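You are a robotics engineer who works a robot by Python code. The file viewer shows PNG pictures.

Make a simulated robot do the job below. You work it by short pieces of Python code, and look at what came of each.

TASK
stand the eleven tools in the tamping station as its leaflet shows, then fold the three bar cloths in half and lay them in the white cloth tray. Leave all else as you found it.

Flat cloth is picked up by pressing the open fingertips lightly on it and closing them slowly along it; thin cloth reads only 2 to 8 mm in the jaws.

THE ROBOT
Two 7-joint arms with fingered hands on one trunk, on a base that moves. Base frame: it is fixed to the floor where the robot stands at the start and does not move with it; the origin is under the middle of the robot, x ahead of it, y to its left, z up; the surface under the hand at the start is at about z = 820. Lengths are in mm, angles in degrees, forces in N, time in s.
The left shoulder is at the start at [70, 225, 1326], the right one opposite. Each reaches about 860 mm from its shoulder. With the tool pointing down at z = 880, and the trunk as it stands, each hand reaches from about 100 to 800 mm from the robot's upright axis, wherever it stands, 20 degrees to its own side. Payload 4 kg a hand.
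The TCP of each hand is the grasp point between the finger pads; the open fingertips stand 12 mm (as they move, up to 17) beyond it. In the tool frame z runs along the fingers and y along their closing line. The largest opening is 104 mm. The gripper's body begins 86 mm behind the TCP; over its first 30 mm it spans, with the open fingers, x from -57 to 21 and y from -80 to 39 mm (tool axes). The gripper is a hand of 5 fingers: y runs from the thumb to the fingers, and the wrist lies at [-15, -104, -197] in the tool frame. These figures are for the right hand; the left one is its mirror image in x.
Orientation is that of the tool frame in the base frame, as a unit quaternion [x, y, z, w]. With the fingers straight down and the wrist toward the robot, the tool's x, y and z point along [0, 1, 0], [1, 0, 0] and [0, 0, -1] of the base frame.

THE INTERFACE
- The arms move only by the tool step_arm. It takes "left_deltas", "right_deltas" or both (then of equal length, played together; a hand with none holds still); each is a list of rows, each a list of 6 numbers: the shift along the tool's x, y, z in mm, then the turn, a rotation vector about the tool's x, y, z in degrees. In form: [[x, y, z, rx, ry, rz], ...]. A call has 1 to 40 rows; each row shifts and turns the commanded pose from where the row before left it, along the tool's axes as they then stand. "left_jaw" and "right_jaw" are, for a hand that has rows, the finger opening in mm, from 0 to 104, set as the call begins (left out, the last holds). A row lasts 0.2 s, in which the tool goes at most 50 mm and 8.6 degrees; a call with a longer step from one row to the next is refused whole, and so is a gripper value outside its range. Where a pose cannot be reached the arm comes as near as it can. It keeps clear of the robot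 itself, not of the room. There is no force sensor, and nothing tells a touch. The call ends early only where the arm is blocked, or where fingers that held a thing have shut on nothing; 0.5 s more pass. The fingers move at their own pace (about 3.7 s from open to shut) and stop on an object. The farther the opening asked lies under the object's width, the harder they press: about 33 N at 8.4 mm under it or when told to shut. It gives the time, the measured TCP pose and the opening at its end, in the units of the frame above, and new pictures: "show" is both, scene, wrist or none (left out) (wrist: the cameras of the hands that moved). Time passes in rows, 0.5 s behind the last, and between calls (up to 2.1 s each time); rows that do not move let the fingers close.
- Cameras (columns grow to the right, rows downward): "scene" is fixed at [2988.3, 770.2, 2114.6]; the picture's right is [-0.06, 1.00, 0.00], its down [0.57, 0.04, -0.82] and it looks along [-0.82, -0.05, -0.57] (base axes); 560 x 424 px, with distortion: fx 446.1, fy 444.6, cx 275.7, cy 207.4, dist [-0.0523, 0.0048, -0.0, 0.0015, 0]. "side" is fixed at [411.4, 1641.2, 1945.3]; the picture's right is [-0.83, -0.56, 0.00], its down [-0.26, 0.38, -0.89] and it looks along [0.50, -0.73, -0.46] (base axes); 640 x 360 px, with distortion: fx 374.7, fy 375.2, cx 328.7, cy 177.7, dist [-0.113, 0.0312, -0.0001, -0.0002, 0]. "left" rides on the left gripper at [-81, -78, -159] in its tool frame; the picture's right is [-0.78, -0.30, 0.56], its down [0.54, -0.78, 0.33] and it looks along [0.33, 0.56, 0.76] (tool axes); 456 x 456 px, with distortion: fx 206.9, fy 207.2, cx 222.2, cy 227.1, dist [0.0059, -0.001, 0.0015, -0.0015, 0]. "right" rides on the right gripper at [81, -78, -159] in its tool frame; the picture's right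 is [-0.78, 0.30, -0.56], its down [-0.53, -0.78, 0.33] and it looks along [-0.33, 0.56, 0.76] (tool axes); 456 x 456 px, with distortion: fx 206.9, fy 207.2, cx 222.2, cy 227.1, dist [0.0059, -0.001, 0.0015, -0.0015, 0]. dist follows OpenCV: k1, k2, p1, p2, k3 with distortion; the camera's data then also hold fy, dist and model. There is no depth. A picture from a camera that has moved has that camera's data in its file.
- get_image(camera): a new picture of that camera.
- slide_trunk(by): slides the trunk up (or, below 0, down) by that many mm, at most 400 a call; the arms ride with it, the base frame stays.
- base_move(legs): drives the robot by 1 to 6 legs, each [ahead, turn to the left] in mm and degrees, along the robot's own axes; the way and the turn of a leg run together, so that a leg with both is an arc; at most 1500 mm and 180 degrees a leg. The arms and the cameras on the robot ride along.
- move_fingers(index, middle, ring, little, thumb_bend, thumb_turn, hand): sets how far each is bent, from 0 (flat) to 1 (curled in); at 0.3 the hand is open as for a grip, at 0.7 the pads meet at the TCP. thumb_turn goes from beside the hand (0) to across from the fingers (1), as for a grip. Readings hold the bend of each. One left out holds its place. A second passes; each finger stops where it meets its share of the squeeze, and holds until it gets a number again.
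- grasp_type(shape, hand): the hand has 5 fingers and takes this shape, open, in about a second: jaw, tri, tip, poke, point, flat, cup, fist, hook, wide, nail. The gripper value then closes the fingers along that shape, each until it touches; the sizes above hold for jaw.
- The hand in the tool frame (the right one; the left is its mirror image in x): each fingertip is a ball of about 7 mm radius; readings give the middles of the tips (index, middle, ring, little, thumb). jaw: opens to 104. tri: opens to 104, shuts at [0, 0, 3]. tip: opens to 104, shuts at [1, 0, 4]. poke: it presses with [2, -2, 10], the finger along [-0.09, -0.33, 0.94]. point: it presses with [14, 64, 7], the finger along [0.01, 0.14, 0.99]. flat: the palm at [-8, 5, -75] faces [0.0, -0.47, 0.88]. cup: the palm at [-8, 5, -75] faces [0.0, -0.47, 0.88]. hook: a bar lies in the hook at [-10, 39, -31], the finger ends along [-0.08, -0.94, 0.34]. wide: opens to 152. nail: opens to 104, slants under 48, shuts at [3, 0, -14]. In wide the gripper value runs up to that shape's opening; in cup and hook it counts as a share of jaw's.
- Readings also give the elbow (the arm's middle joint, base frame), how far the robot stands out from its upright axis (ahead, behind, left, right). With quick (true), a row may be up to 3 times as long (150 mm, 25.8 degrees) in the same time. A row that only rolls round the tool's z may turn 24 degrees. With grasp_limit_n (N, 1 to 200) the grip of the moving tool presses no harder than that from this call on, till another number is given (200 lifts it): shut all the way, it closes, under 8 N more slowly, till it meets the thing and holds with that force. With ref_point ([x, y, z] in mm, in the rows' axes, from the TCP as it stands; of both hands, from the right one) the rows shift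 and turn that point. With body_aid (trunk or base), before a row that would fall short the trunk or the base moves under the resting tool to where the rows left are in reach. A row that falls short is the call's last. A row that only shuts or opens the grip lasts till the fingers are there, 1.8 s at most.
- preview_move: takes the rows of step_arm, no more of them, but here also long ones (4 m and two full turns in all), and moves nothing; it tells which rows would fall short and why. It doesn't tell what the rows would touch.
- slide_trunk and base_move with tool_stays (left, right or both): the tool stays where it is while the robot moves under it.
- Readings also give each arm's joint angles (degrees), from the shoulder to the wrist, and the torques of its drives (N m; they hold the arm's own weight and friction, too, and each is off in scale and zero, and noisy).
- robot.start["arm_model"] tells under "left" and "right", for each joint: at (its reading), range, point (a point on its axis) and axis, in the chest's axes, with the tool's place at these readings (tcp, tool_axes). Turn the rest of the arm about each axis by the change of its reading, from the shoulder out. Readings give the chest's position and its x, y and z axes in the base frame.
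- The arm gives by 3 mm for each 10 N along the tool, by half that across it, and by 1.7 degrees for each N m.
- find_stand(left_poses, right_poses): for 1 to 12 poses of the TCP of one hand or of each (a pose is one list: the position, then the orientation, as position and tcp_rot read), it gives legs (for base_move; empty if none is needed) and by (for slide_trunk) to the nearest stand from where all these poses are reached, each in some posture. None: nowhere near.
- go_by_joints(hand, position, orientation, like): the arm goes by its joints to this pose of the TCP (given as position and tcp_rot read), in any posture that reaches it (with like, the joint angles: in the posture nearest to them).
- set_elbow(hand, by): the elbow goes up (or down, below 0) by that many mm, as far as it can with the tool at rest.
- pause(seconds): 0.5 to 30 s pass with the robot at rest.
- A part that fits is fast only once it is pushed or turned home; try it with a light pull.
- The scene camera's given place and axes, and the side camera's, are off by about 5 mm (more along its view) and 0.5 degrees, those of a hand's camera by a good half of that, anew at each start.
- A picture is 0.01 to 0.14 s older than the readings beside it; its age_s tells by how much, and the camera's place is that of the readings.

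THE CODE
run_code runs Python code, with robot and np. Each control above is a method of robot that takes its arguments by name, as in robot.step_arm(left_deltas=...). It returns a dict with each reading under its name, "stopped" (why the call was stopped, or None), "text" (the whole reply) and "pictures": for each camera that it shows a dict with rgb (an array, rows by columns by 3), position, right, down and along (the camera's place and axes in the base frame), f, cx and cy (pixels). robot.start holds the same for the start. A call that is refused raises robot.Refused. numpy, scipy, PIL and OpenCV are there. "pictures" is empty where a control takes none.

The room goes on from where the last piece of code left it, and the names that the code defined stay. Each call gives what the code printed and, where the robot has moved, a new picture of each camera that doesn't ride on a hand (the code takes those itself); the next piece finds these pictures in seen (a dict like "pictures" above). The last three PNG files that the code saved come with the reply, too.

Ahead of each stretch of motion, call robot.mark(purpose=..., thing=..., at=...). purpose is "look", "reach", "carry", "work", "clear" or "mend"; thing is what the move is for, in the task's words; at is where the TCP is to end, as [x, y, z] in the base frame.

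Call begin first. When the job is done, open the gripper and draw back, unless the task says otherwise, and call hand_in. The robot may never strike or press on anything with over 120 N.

Request:
begin()

```text
The code runs in /workdir/runs/start0.
time: 0.0
left_position: [462.7, 71.7, 1065.2]
left_tcp_rot: [0.706, 0.708, -0.001, -0.001]
left_finger_gap: 103.6
left_shape: jaw
left_bend: [0.3, 0.3, 0.3, 0.3, 0.3, 0.97]
left_fingertips: [[-6.4, 58.1, 2.4], [11.4, 58.2, 4.5], [28.4, 59.9, -0.4], [42.1, 57.0, -18.9], [-0.6, -59.3, 2.0]]
left_joint angles: [64.2, 33.4, -75.9, 126.2, 34.7, -98.3, 81.5]
left_joint torques: [13.36, 1.32, 6.27, 1.12, -0.7, 0.06, -0.02]
left_elbow: [330.0, 391.0, 1206.0]
right_position: [376.9, -229.5, 995.4]
right_tcp_rot: [0.707, 0.707, 0.0, 0.0]
right_finger_gap: 103.6
right_shape: jaw
right_bend: [0.3, 0.3, 0.3, 0.3, 0.3, 0.97]
right_fingertips: [[5.9, 58.0, 2.8], [-11.6, 58.8, 3.6], [-28.5, 58.5, 0.3], [-42.7, 57.0, -19.2], [0.1, -58.9, 2.3]]
right_joint angles: [-10.6, 16.9, -2.2, 142.8, 9.6, -93.7, 14.7]
right_joint torques: [3.63, 2.86, 1.52, 5.57, -0.16, 0.74, 0.04]
right_elbow: [32.0, -320.0, 1011.0]
trunk travel left (down, up): [-821.0, 119.0]
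robot x, y, heading: [-0.1, -0.9, 0.3]
stands out: [540.0, 270.0, 460.0, 380.0]
chest position: [0.2, 0.0, 1325.7]
chest axes: [[1.0, 0.0, -0.0001], [0.0, 1.0, 0.0], [0.0001, 0.0, 1.0]]
at 0 s; pictures: scene, side
```

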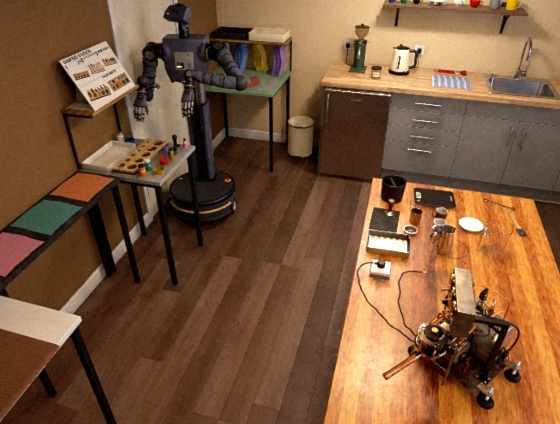

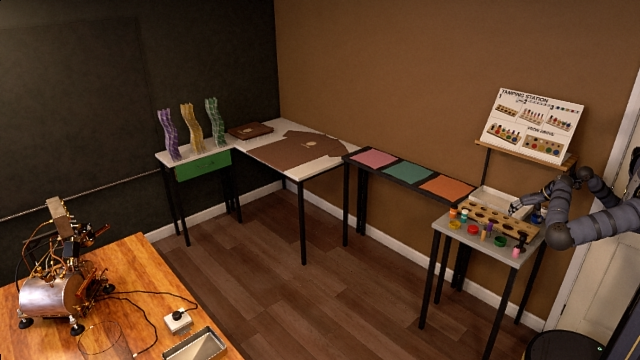

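```python
from PIL import Image
import cv2, json
def save(p,name,s=2,box=None):
    im=Image.fromarray(p['rgb'] if isinstance(p,dict) else p)
    if box: im=im.crop(box)
    im=im.resize((int(im.width*s),int(im.height*s)),Image.LANCZOS); im.save(name)
print(robot.start.keys())
print(robot.start['arm_model'])
L0=robot.get_image(camera='left'); R0=robot.get_image(camera='right')
print(L0.keys(), L0['text'])
L0=L0['pictures']['left']; R0=R0['pictures']['right']
print({k:v for k,v in L0.items() if k!='rgb'})
print({k:v for k,v in R0.items() if k!='rgb'})
save(L0,'l.png'); save(R0,'r.png')
S0=robot.start['pictures']['side']; C0=robot.start['pictures']['scene']
save(S0,'s.png',5,(420,75,620,275))
```

```text
dict_keys(['stopped', 'text', 'time', 'left_position', 'left_tcp_rot', 'left_finger_gap', 'left_shape', 'left_bend', 'left_fingertips', 'left_joint angles', 'left_joint torques', 'left_elbow', 'right_position', 'right_tcp_rot', 'right_finger_gap', 'right_shape', 'right_bend', 'right_fingertips', 'right_joint angles', 'right_joint torques', 'right_elbow', 'trunk travel left (down, up)', 'robot x, y, heading', 'stands out', 'chest position', 'chest axes', 'pictures', 'arm_model'])
{'left': {'at': [64.2, 33.44, -75.9, 126.15, 34.72, -98.31, 81.51], 'range': [[-66.0, 170.0], [-23.0, 147.0], [-147.0, 147.0], [2.0, 144.0], [-164.0, 164.0], [-115.0, 115.0], [-172.0, 172.0]], 'point': [[69.8, 155.0, 0.1], [69.8, 225.0, 0.1], [144.2, 279.6, -35.9], [329.5, 390.7, -120.0], [351.6, 292.9, -105.8], [358.1, 86.7, -62.9], [391.2, 86.7, -106.9]], 'axis': [[0.0, -1.0, 0.0], [0.4351, 0.0, 0.9004], [-0.7513, -0.551, 0.3631], [-0.3012, -0.2033, -0.9317], [-0.0308, 0.9786, -0.2036], [-0.7904, -0.1486, -0.5943], [-0.601, -0.0004, 0.7993]], 'slides': [False, False, False, False, False, False,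 False], 'tcp': [462.4, 71.7, -260.3], 'tool_axes': [[-0.0009, 1.0, -0.0002], [1.0, 0.0009, -0.0011], [-0.0011, -0.0002, -1.0]]}, 'right': {'at': [-10.55, 16.9, -2.24, 142.79, 9.59, -93.67, 14.75], 'range': [[-66.0, 170.0], [-23.0, 147.0], [-147.0, 147.0], [2.0, 144.0], [-164.0, 164.0], [-115.0, 115.0], [-172.0, 172.0]], 'point': [[69.8, -155.0, 0.1], [69.8, -225.0, 0.1], [52.5, -253.8, -93.0], [31.6, -320.2, -314.2], [117.8, -297.9, -266.0], [272.1, -244.3, -132.8], [305.2, -244.3, -176.8]], 'axis': [[0.0, -1.0, 0.0], [-0.9831, 0.0, 0.183], [-0.1751, -0.2907, -0.9407], [0.0916, -0.9561, 0.2784], [0.7323, 0.2541, 0.6318], [0.2028, -0.9671, 0.1539], [0.6018, -0.0009, -0.7986]], 'slides': [False, False, False, False, False, False, False], 'tcp': [376.6, -229.5, -330.1], 'tool_axes': [[0.0005, 1.0, -0.0007], [1.0, -0.0005, 0.0], [0.0, -0.0007, -1.0]]}}
dict_keys(['stopped', 'text', 'taken', 'pictures']) taken
{'position': array([ 384.9,  -10. , 1224.2]), 'right': array([-0.2953, -0.7774, -0.5553]), 'down': array([-0.7782,  0.533 , -0.3323]), 'along': array([ 0.5544,  0.334 , -0.7623]), 'f': 206.9, 'cx': 222.2, 'cy': 227.1, 'fy': 207.2, 'dist': array([ 0.0059, -0.001 ,  0.0015, -0.0015,  0.    ]), 'model': 'radial', 'age_s': 0.05}
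{'position': array([ 298.3, -148.9, 1153.3]), 'right': array([ 0.2961, -0.7751,  0.5583]), 'down': array([-0.7767, -0.5356, -0.3316]), 'along': array([ 0.556 , -0.3354, -0.7605]), 'f': 206.9, 'cx': 222.2, 'cy': 227.1, 'fy': 207.2, 'dist': array([ 0.0059, -0.001 ,  0.0015, -0.0015,  0.    ]), 'model': 'radial', 'age_s': 0.026}
at 0 s; pictures: l.png, r.png, s.png
```

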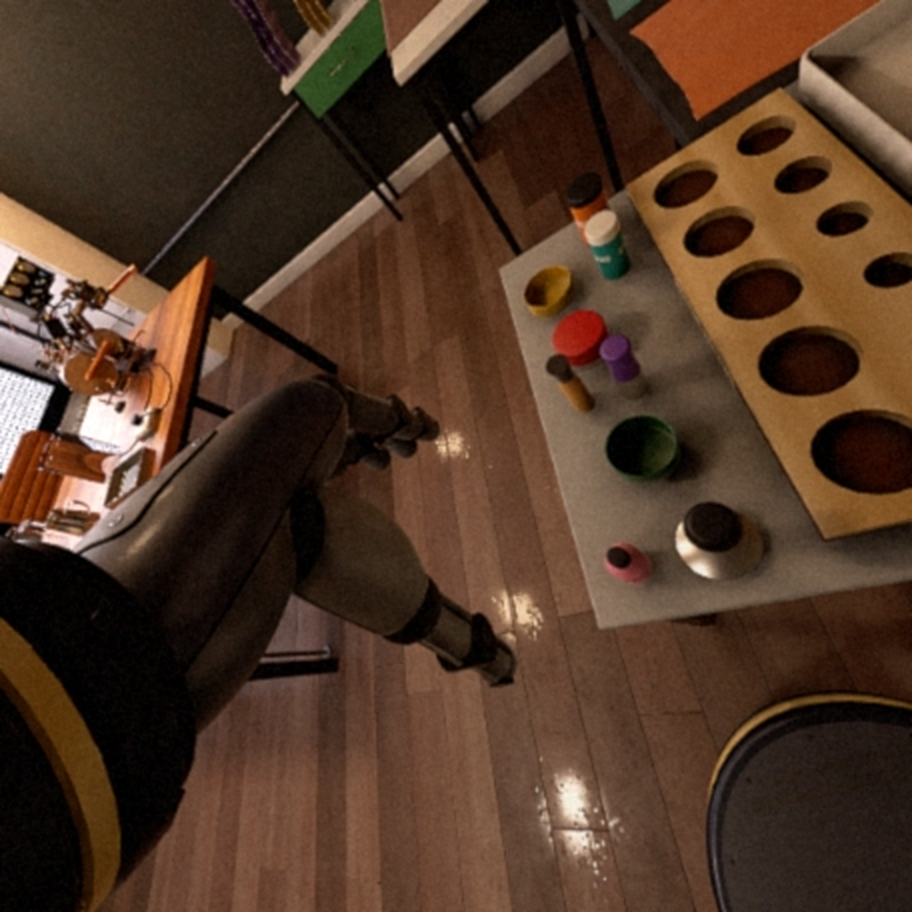

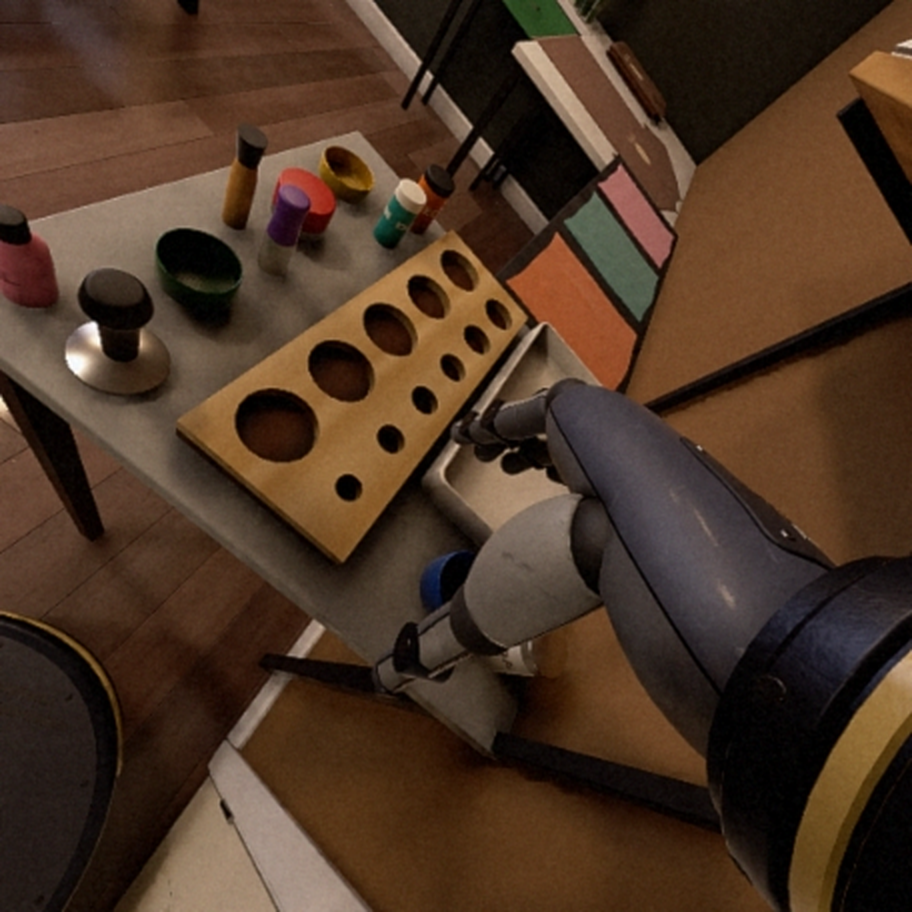

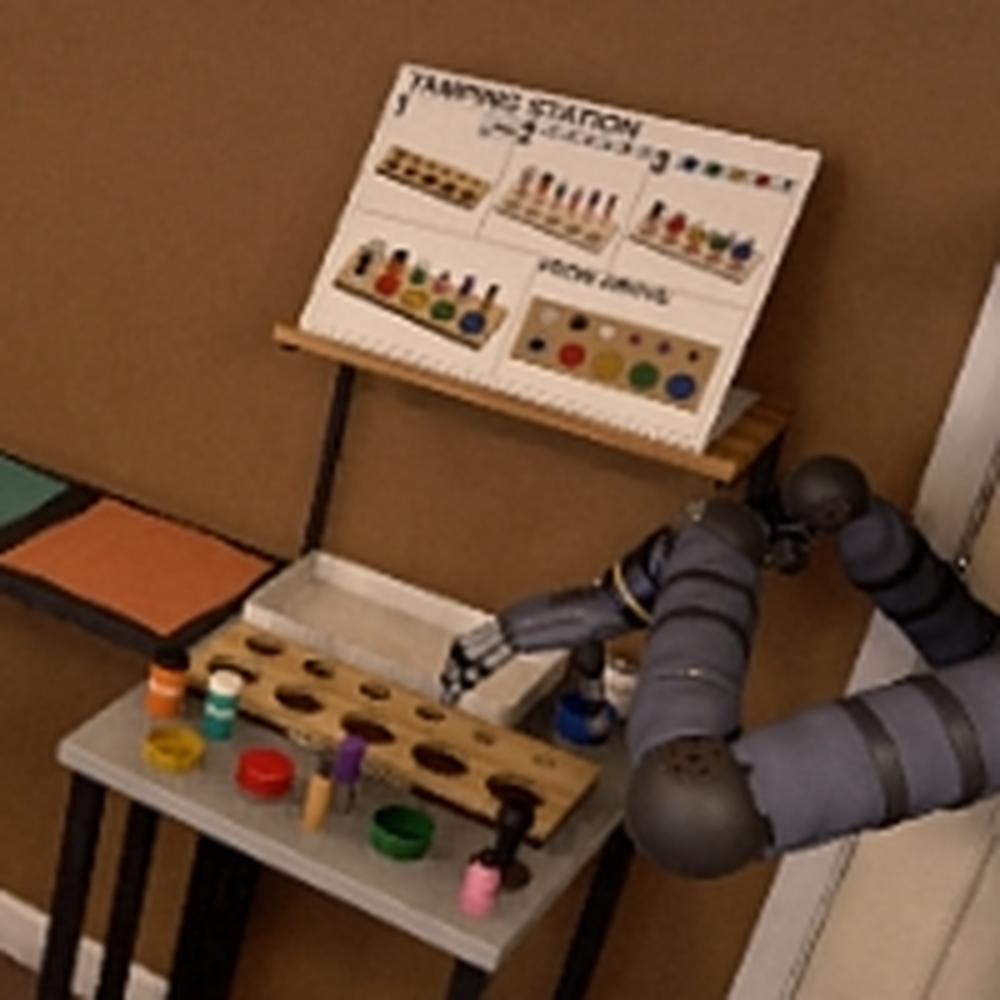

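```python
ims=[robot.get_image(camera='side')['pictures']['side']['rgb'].astype(float) for i in range(6)]
print([np.abs(i-ims[0]).mean() for i in ims])
Sa=np.mean(ims,0).astype(np.uint8)
ims=[robot.get_image(camera='scene')['pictures']['scene']['rgb'].astype(float) for i in range(6)]
Ca=np.mean(ims,0).astype(np.uint8)
save(Sa,'a.png',10,(475,82,590,170))
save(Ca,'b.png',10,(55,35,145,115))
save(Ca,'c.png',8,(70,115,205,200))
print({k:v for k,v in S0.items() if k!='rgb'})
print({k:v for k,v in C0.items() if k!='rgb'})
```

```text
[np.float64(0.0), np.float64(1.3044241898148148), np.float64(1.3002531828703703), np.float64(1.3021831597222222), np.float64(1.2986848958333332), np.float64(1.2995645254629629)]
{'position': array([ 411.4, 1641.2, 1945.3]), 'right': array([-0.8254, -0.5646,  0.    ]), 'down': array([-0.262 ,  0.3831, -0.8858]), 'along': array([ 0.5001, -0.7311, -0.4641]), 'f': 374.7, 'cx': 328.7, 'cy': 177.7, 'fy': 375.2, 'dist': array([-1.13e-01,  3.12e-02, -1.00e-04, -2.00e-04,  0.00e+00]), 'model': 'radial', 'age_s': 0.105}
{'position': array([2988.3,  770.2, 2114.6]), 'right': array([-0.0635,  0.998 ,  0.    ]), 'down': array([ 0.5709,  0.0363, -0.8202]), 'along': array([-0.8185, -0.0521, -0.5721]), 'f': 446.1, 'cx': 275.7, 'cy': 207.4, 'fy': 444.6, 'dist': array([-0.0523,  0.0048, -0.    ,  0.0015,  0.    ]), 'model': 'radial', 'age_s': 0.085}
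at 0 s; pictures: a.png, b.png, c.png
```

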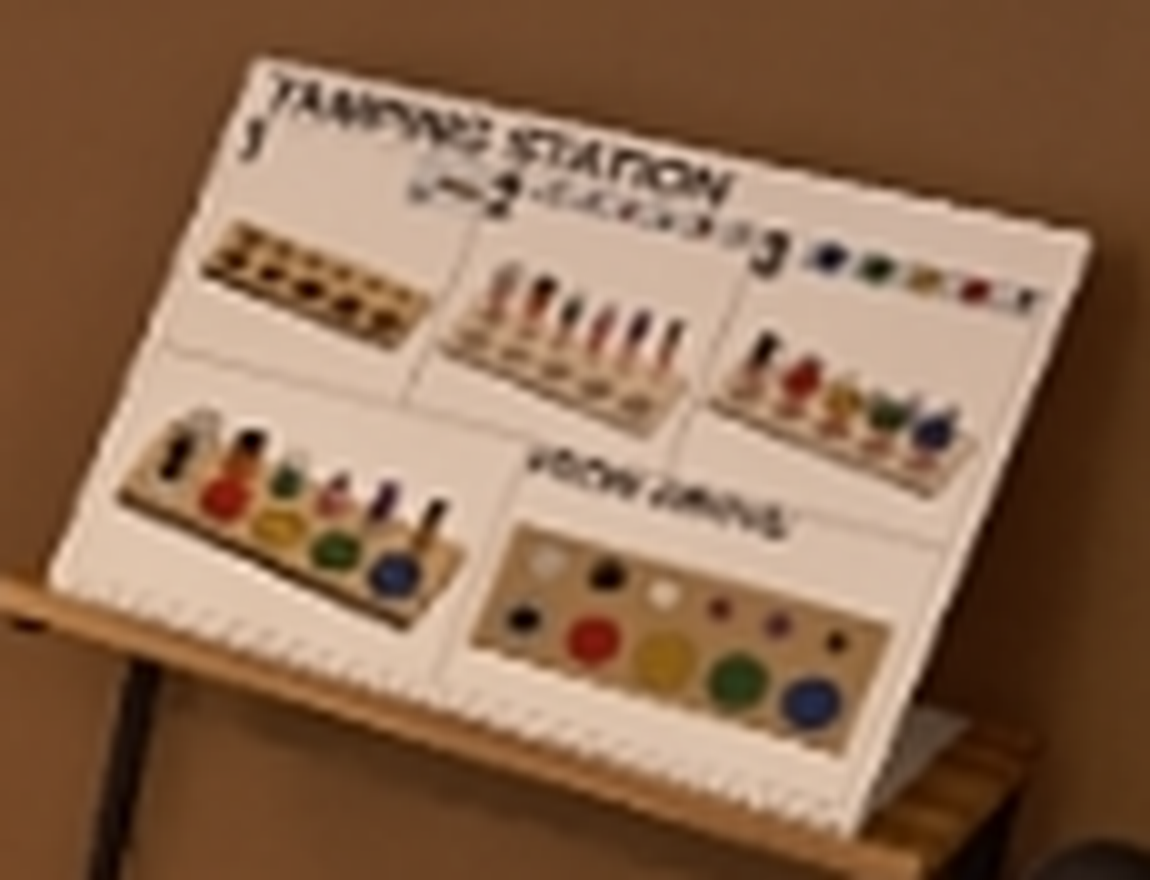

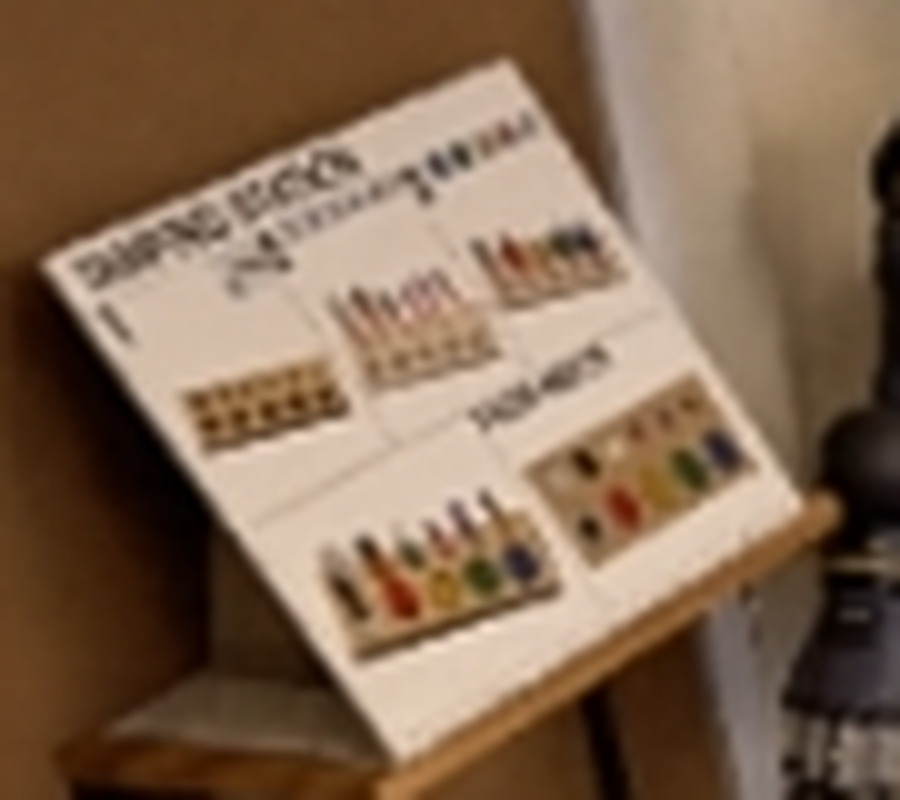

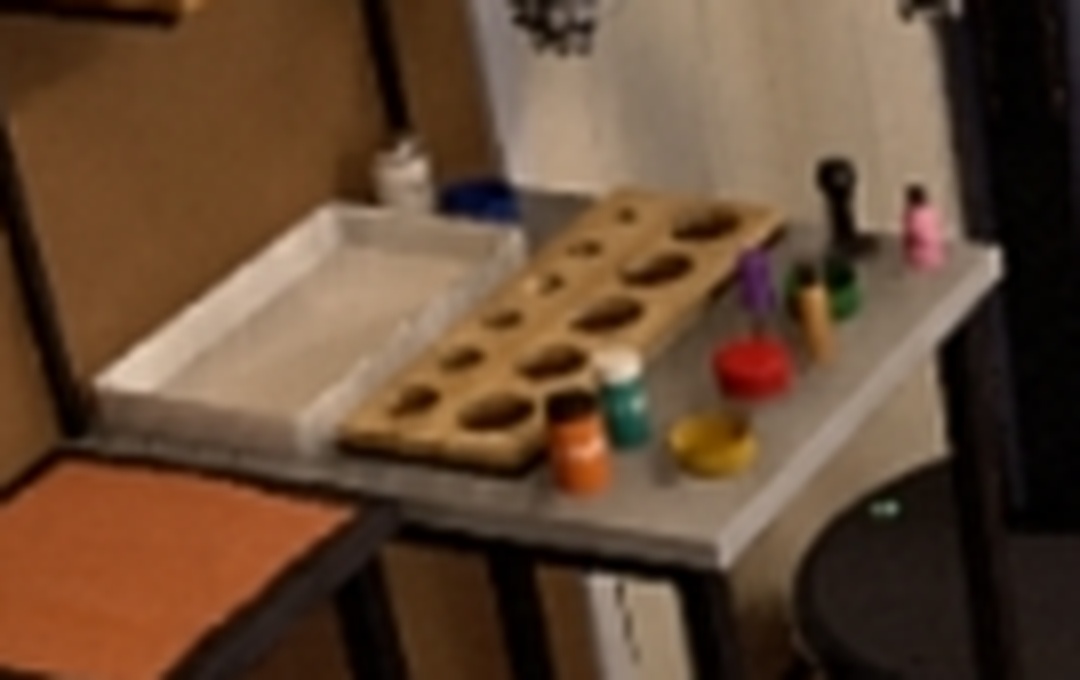

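```python
from scipy.spatial.transform import Rotation as Rot
def K(p): return np.array([[p['f'],0,p['cx']],[0,p.get('fy',p['f']),p['cy']],[0,0,1.]])
def Rc(p):
    M=np.array([p['right'],p['down'],p['along']],float); u,s,v=np.linalg.svd(M); return u@v
def proj(p,X):
    X=np.asarray(X,float); sh=X.shape[:-1]
    c=(X.reshape(-1,3)-p['position'])@Rc(p).T
    x=c[:,0]/c[:,2]; y=c[:,1]/c[:,2]; k1,k2,p1,p2,k3=p['dist']; r2=x*x+y*y
    f=1+k1*r2+k2*r2**2+k3*r2**3
    xd=x*f+2*p1*x*y+p2*(r2+2*x*x); yd=y*f+p1*(r2+2*y*y)+2*p2*x*y
    uv=np.stack([p['f']*xd+p['cx'],p['fy']*yd+p['cy']],-1)
    uv[c[:,2]<=0]=-1e4
    return uv.reshape(*sh,2)
def ray(p,uv):
    n=cv2.undistortPointsIter(np.array(uv,float).reshape(-1,1,2),K(p),np.array(p['dist'],float),None,None,(3,50,1e-9)).reshape(-1,2)
    d=np.c_[n,np.ones(len(n))]@Rc(p); d/=np.linalg.norm(d,axis=1)[:,None]
    return d if np.ndim(uv)>1 else d[0]
def onz(p,uv,z):
    d=ray(p,uv); t=(z-p['position'][2])/d[...,2]
    return p['position']+d*np.asarray(t)[...,None]
def tri(obs):
    A=np.zeros((3,3));b=np.zeros(3)
    for p,uv in obs:
        d=ray(p,uv);M=np.eye(3)-np.outer(d,d);A+=M;b+=M@p['position']
    X=np.linalg.solve(A,b)
    return X.round(1),[np.round(proj(p,X)-uv,1).tolist() for p,uv in obs]
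def avg(cam,n=6):
    ps=[robot.get_image(camera=cam)['pictures'][cam] for i in range(n)]
    p=dict(ps[-1]); p['rgb']=np.mean([q['rgb'].astype(float) for q in ps],0).round().astype(np.uint8); return p
from PIL import ImageDraw
def ortho(p,z,x0,x1,y0,y1,s=2,name=None,grid=50,gain=1.0):
    # picture: up = +x, left = +y
    xs=x1-np.arange(int((x1-x0)*s))/s; ys=y1-np.arange(int((y1-y0)*s))/s
    X=np.stack(np.broadcast_arrays(xs[:,None],ys[None,:],np.array(float(z))),-1)
    uv=proj(p,X).astype(np.float32)
    im=cv2.remap(p['rgb'],uv[...,0],uv[...,1],cv2.INTER_CUBIC)
    if gain!=1: im=(255*(im/255.)**(1/gain)).astype(np.uint8)
    if name:
        I=Image.fromarray(im); d=ImageDraw.Draw(I,'RGBA')
        if grid:
          for x in range(int(np.ceil(x0/grid)*grid),int(x1)+1,grid):
            d.line([(0,(x1-x)*s),(I.width,(x1-x)*s)],fill=(255,255,255,60)); d.text((2,(x1-x)*s),str(x),fill=(0,255,255,255))
          for y in range(int(np.ceil(y0/grid)*grid),int(y1)+1,grid):
            d.line([((y1-y)*s,0),((y1-y)*s,I.height)],fill=(255,255,255,60)); d.text(((y1-y)*s+2,2),str(y),fill=(0,255,255,255))
        I.save(name)
    return im
def zoom(p,box,s,name,grid=10,gain=1.3,pts=None):
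    im=(255*(p['rgb']/255.)**(1/gain)).astype(np.uint8)
    I=Image.fromarray(im).crop(box); I=I.resize((int(I.width*s),int(I.height*s)),Image.BICUBIC); d=ImageDraw.Draw(I,'RGBA')
    if grid:
      for u in range(-(-box[0]//grid)*grid,box[2],grid):
        x=(u-box[0]+.5)*s; d.line([(x,0),(x,8)],fill=(0,255,255,255)); d.text((x+1,8),str(u),fill=(0,255,255,255))
      for v in range(-(-box[1]//grid)*grid,box[3],grid):
        y=(v-box[1]+.5)*s; d.line([(0,y),(8,y)],fill=(0,255,255,255)); d.text((9,y-4),str(v),fill=(0,255,255,255))
    if pts is not None:
      for u,v in np.reshape(pts,(-1,2)):
        x=(u-box[0]+.5)*s;y=(v-box[1]+.5)*s; d.ellipse([x-1,y-1,x+1,y+1],fill=(0,255,0,255))
    I.save(name)
L0=avg('left',10);R0=avg('right',10);S0=avg('side',10);C0=avg('scene',10)
zoom(L0,(240,30,456,330),4,'a.png')
zoom(R0,(0,50,290,350),4,'b.png')
zoom(S0,(425,180,560,275),9,'c.png')
```

```text
at 0 s; pictures: a.png, b.png, c.png
```

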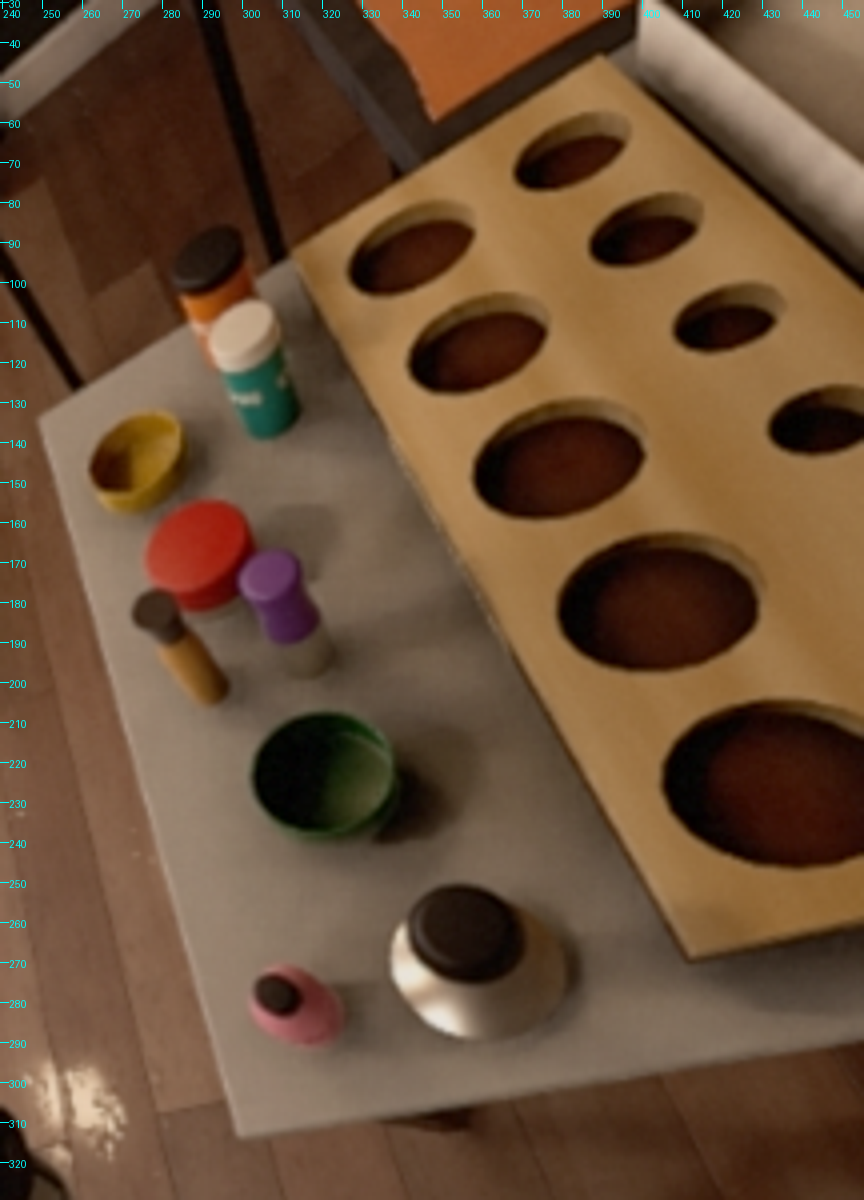

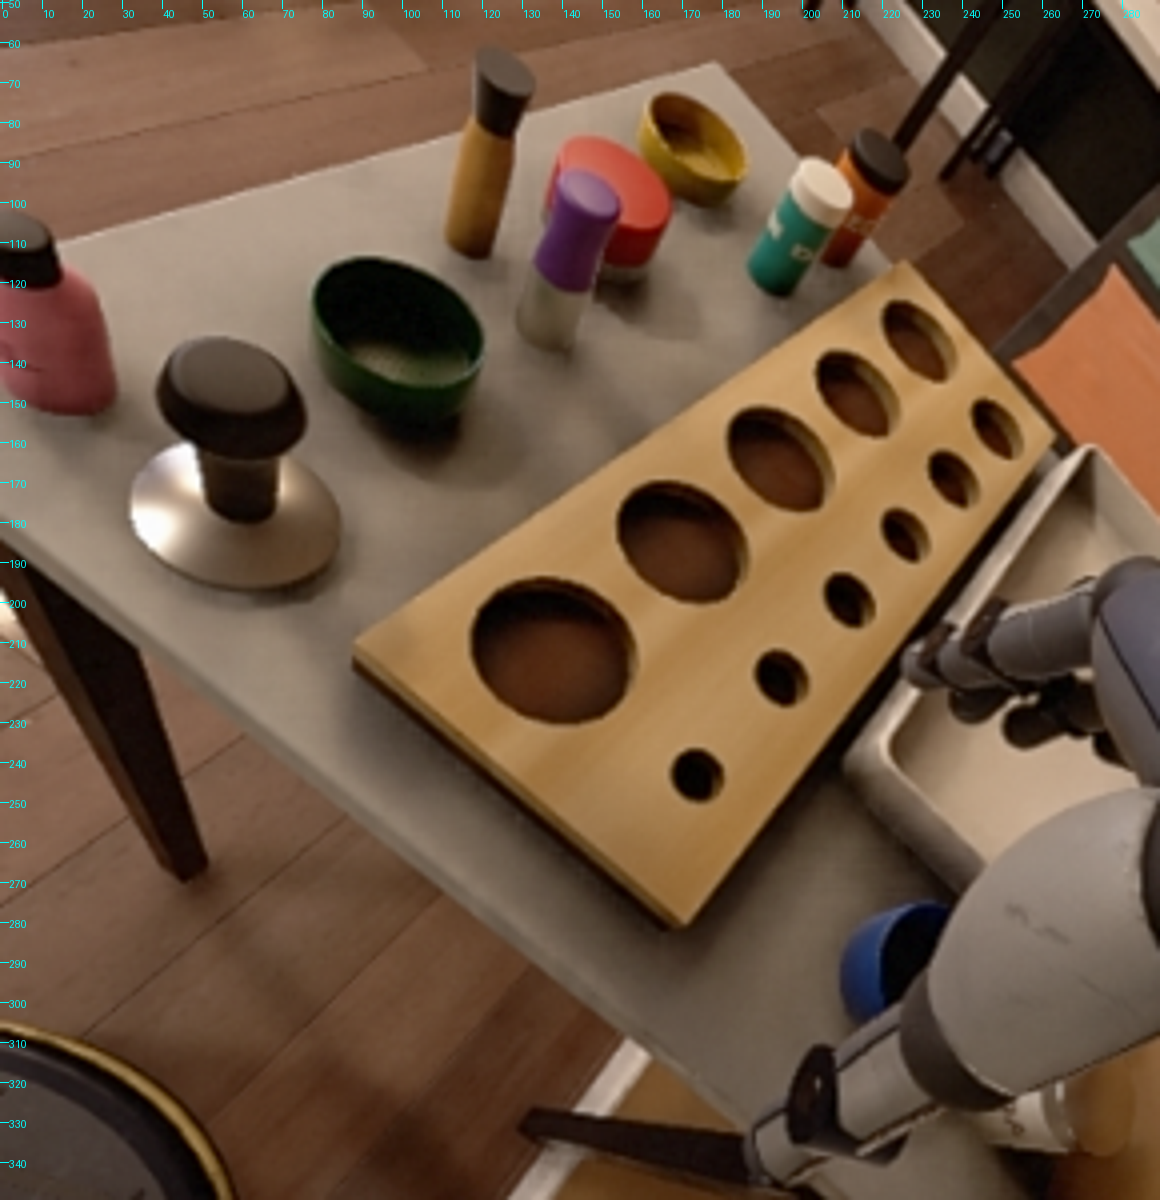

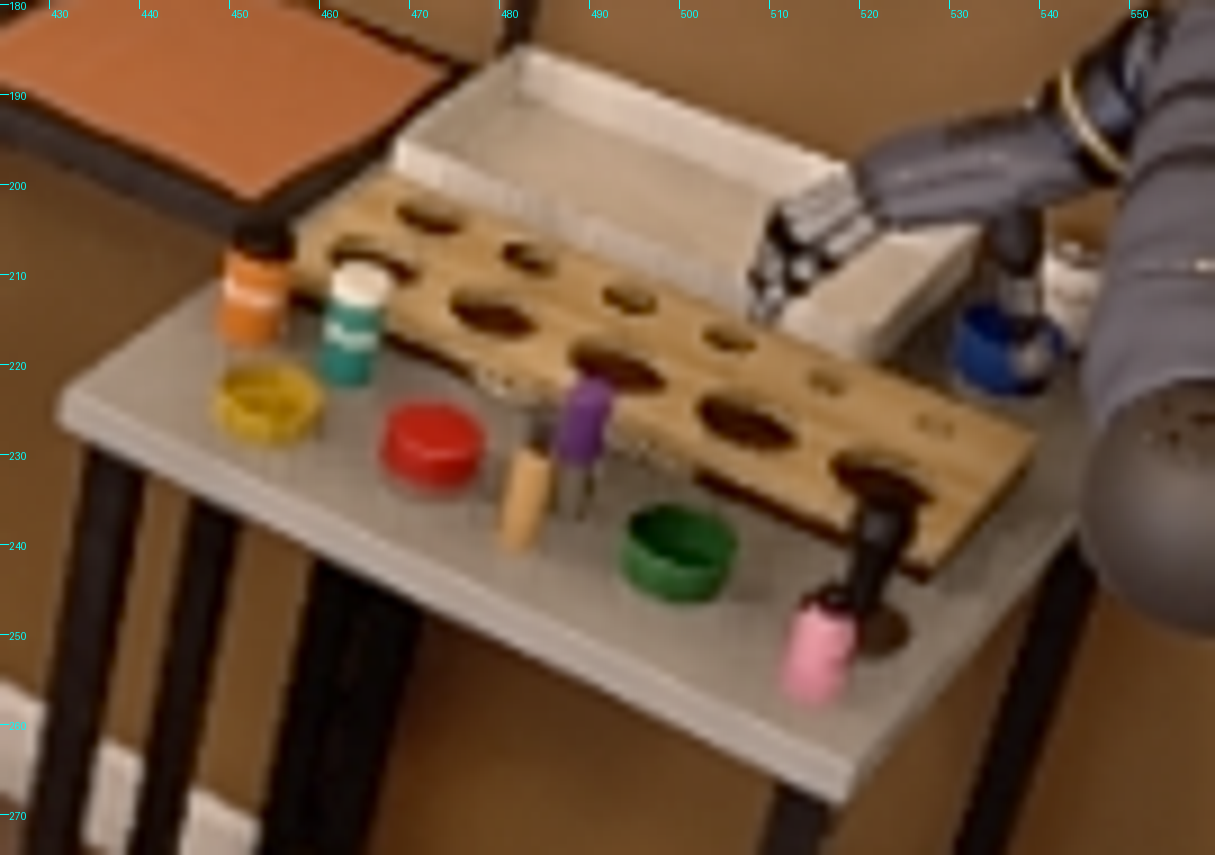

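```python
def zl(x,y): return np.array([240+x/4-.5,30+y/4-.5])
def zr(x,y): return np.array([x/4-.5,50+y/4-.5])
def zs(x,y): return np.array([425+x/9-.5,180+y/9-.5])
pairs={'stFL':((292,252),(903,261)),'stFR':((601,55),(1056,432)),'stNL':((690,958),(355,645)),'tabFL':((38,420),(717,62)),
'orange':((208,256),(879,153)),'teal':((243,331),(826,185)),'yellow':((136,455),(697,137)),'red':((198,547),(613,186)),'purple':((270,573),(589,194)),
'brush':((155,609),(505,73)),'green':((324,772),(398,327)),'tamper':((463,927),(232,380)),'pink':((276,992),(14,233))}
for k,(a,b) in pairs.items(): print(k,tri([(L0,zl(*a)),(R0,zr(*b))]))
print(tri([(L0,zl(38,420)),(R0,zr(717,62)),(S0,zs(58,398))]))
print(tri([(L0,zl(240,1136)),(S0,zs(845,775))]))
ortho(L0,845,300,900,-350,200,2,'a.png',gain=1.3);ortho(R0,845,250,900,-550,150,1.6,'b.png',gain=1.3);
```

```text
stFL (array([ 836.1, -180.4,  840.9]), [[-0.1, 0.5], [0.4, -0.1]])
stFR (array([ 797.8, -325.9,  847.3]), [[-0.1, 0.2], [0.1, -0.0]])
stNL (array([422.1, -89. , 835.8]), [[0.0, -0.1], [-0.1, 0.0]])
tabFL (array([903.5, -13.7, 813.3]), [[0.0, -0.3], [-0.3, 0.1]])
orange (array([ 818.9, -132.4,  890.3]), [[-0.1, 0.6], [0.5, -0.1]])
teal (array([ 760.7, -119.9,  885.7]), [[-0.0, 0.0], [0.0, -0.0]])
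yellow (array([783. , -47.3, 840.9]), [[-0.0, 0.2], [0.2, -0.1]])
red (array([687.3, -42.1, 851.7]), [[-0.1, 0.5], [0.5, -0.1]])
purple (array([615. , -54.7, 897.1]), [[-0.1, 0.6], [0.6, -0.1]])
brush (array([630.1,  -7.2, 903.9]), [[-0.0, 0.3], [0.4, -0.1]])
green (array([545. , -26.8, 842.5]), [[-0.1, 1.0], [1.2, -0.2]])
tamper (array([450.4, -31.5, 896.4]), [[-0.0, 0.6], [0.8, -0.1]])
pink (array([461.2,  34.8, 882.1]), [[-0.0, 0.6], [1.1, -0.0]])
(array([888.4, -14.2, 819.7]), [[1.1, 1.0], [-1.5, -0.1], [-0.5, -1.2]])
(array([423.3,  87.8, 816.9]), [[1.6, 3.5], [-1.3, -0.6]])
at 0 s; pictures: a.png, b.png
```

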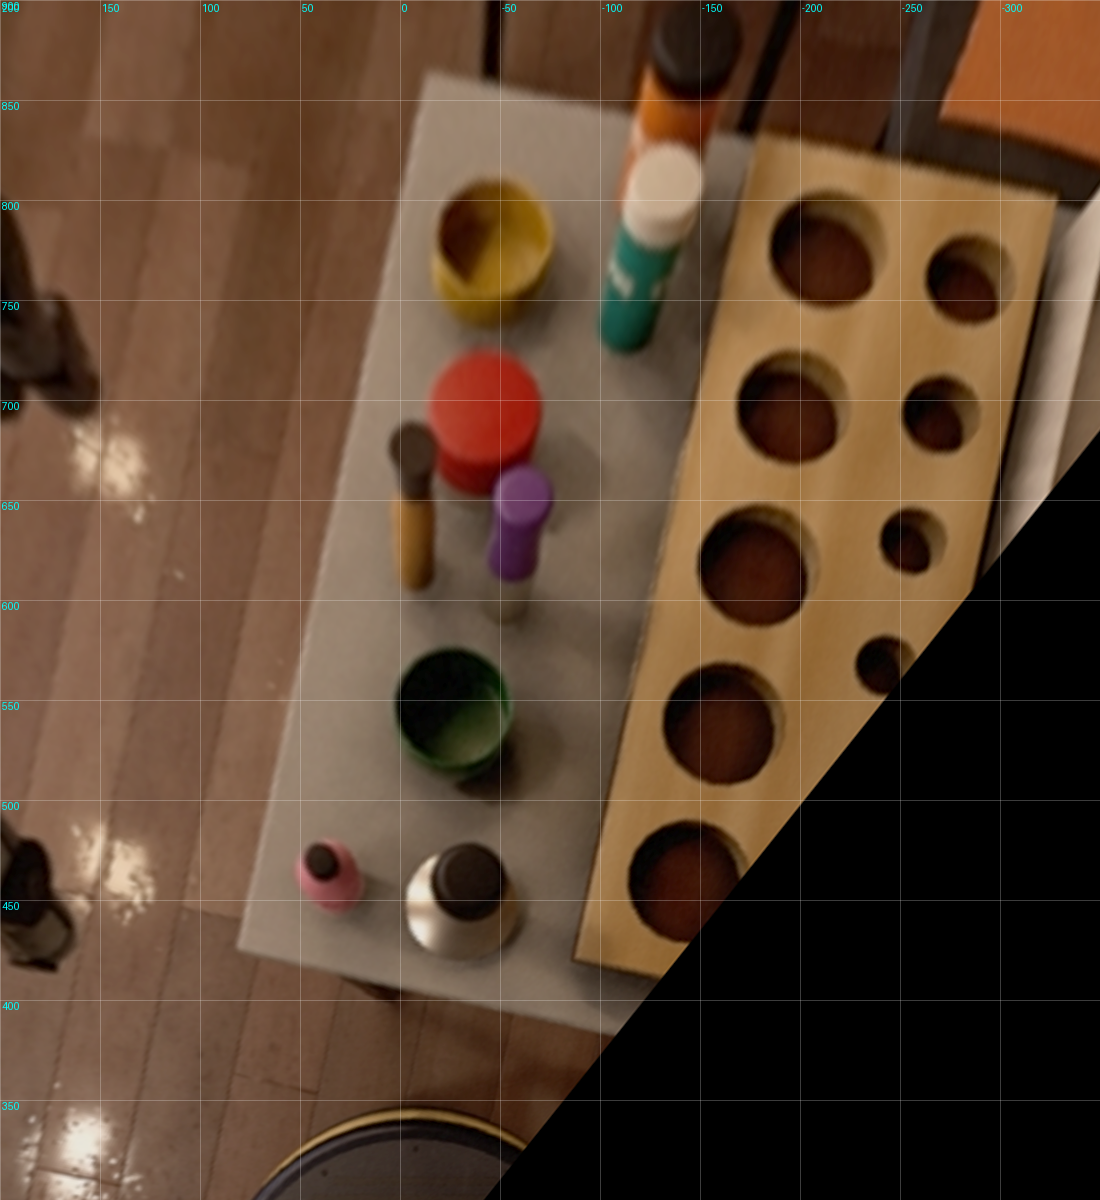

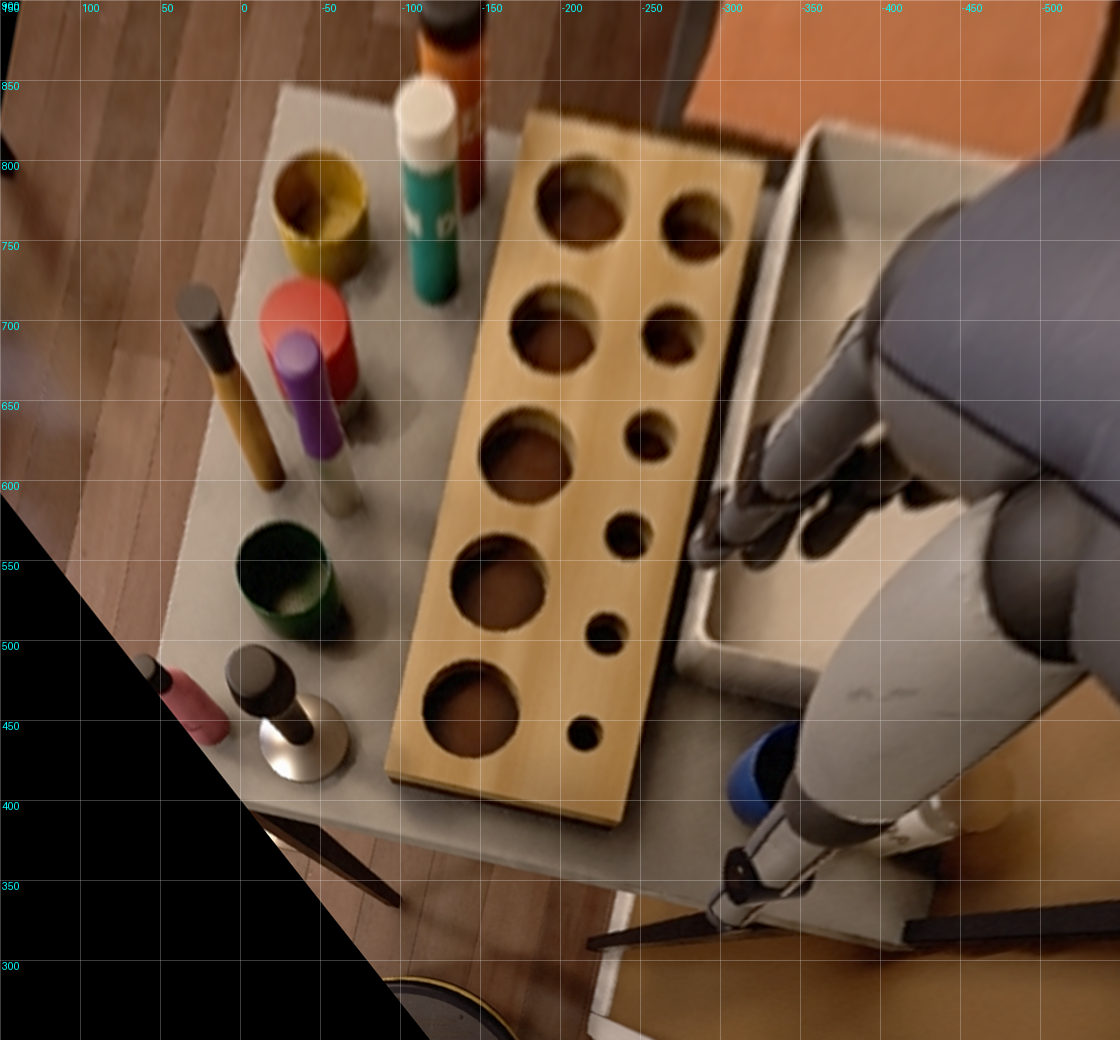

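```python
zoom(S0,(330,75,600,275),4.5,'a.png',grid=20)
zoom(C0,(0,30,210,300),4.5,'b.png',grid=20)
zoom(R0,(230,0,456,230),5,'c.png',grid=20)
```

```text
at 0 s; pictures: a.png, b.png, c.png
```

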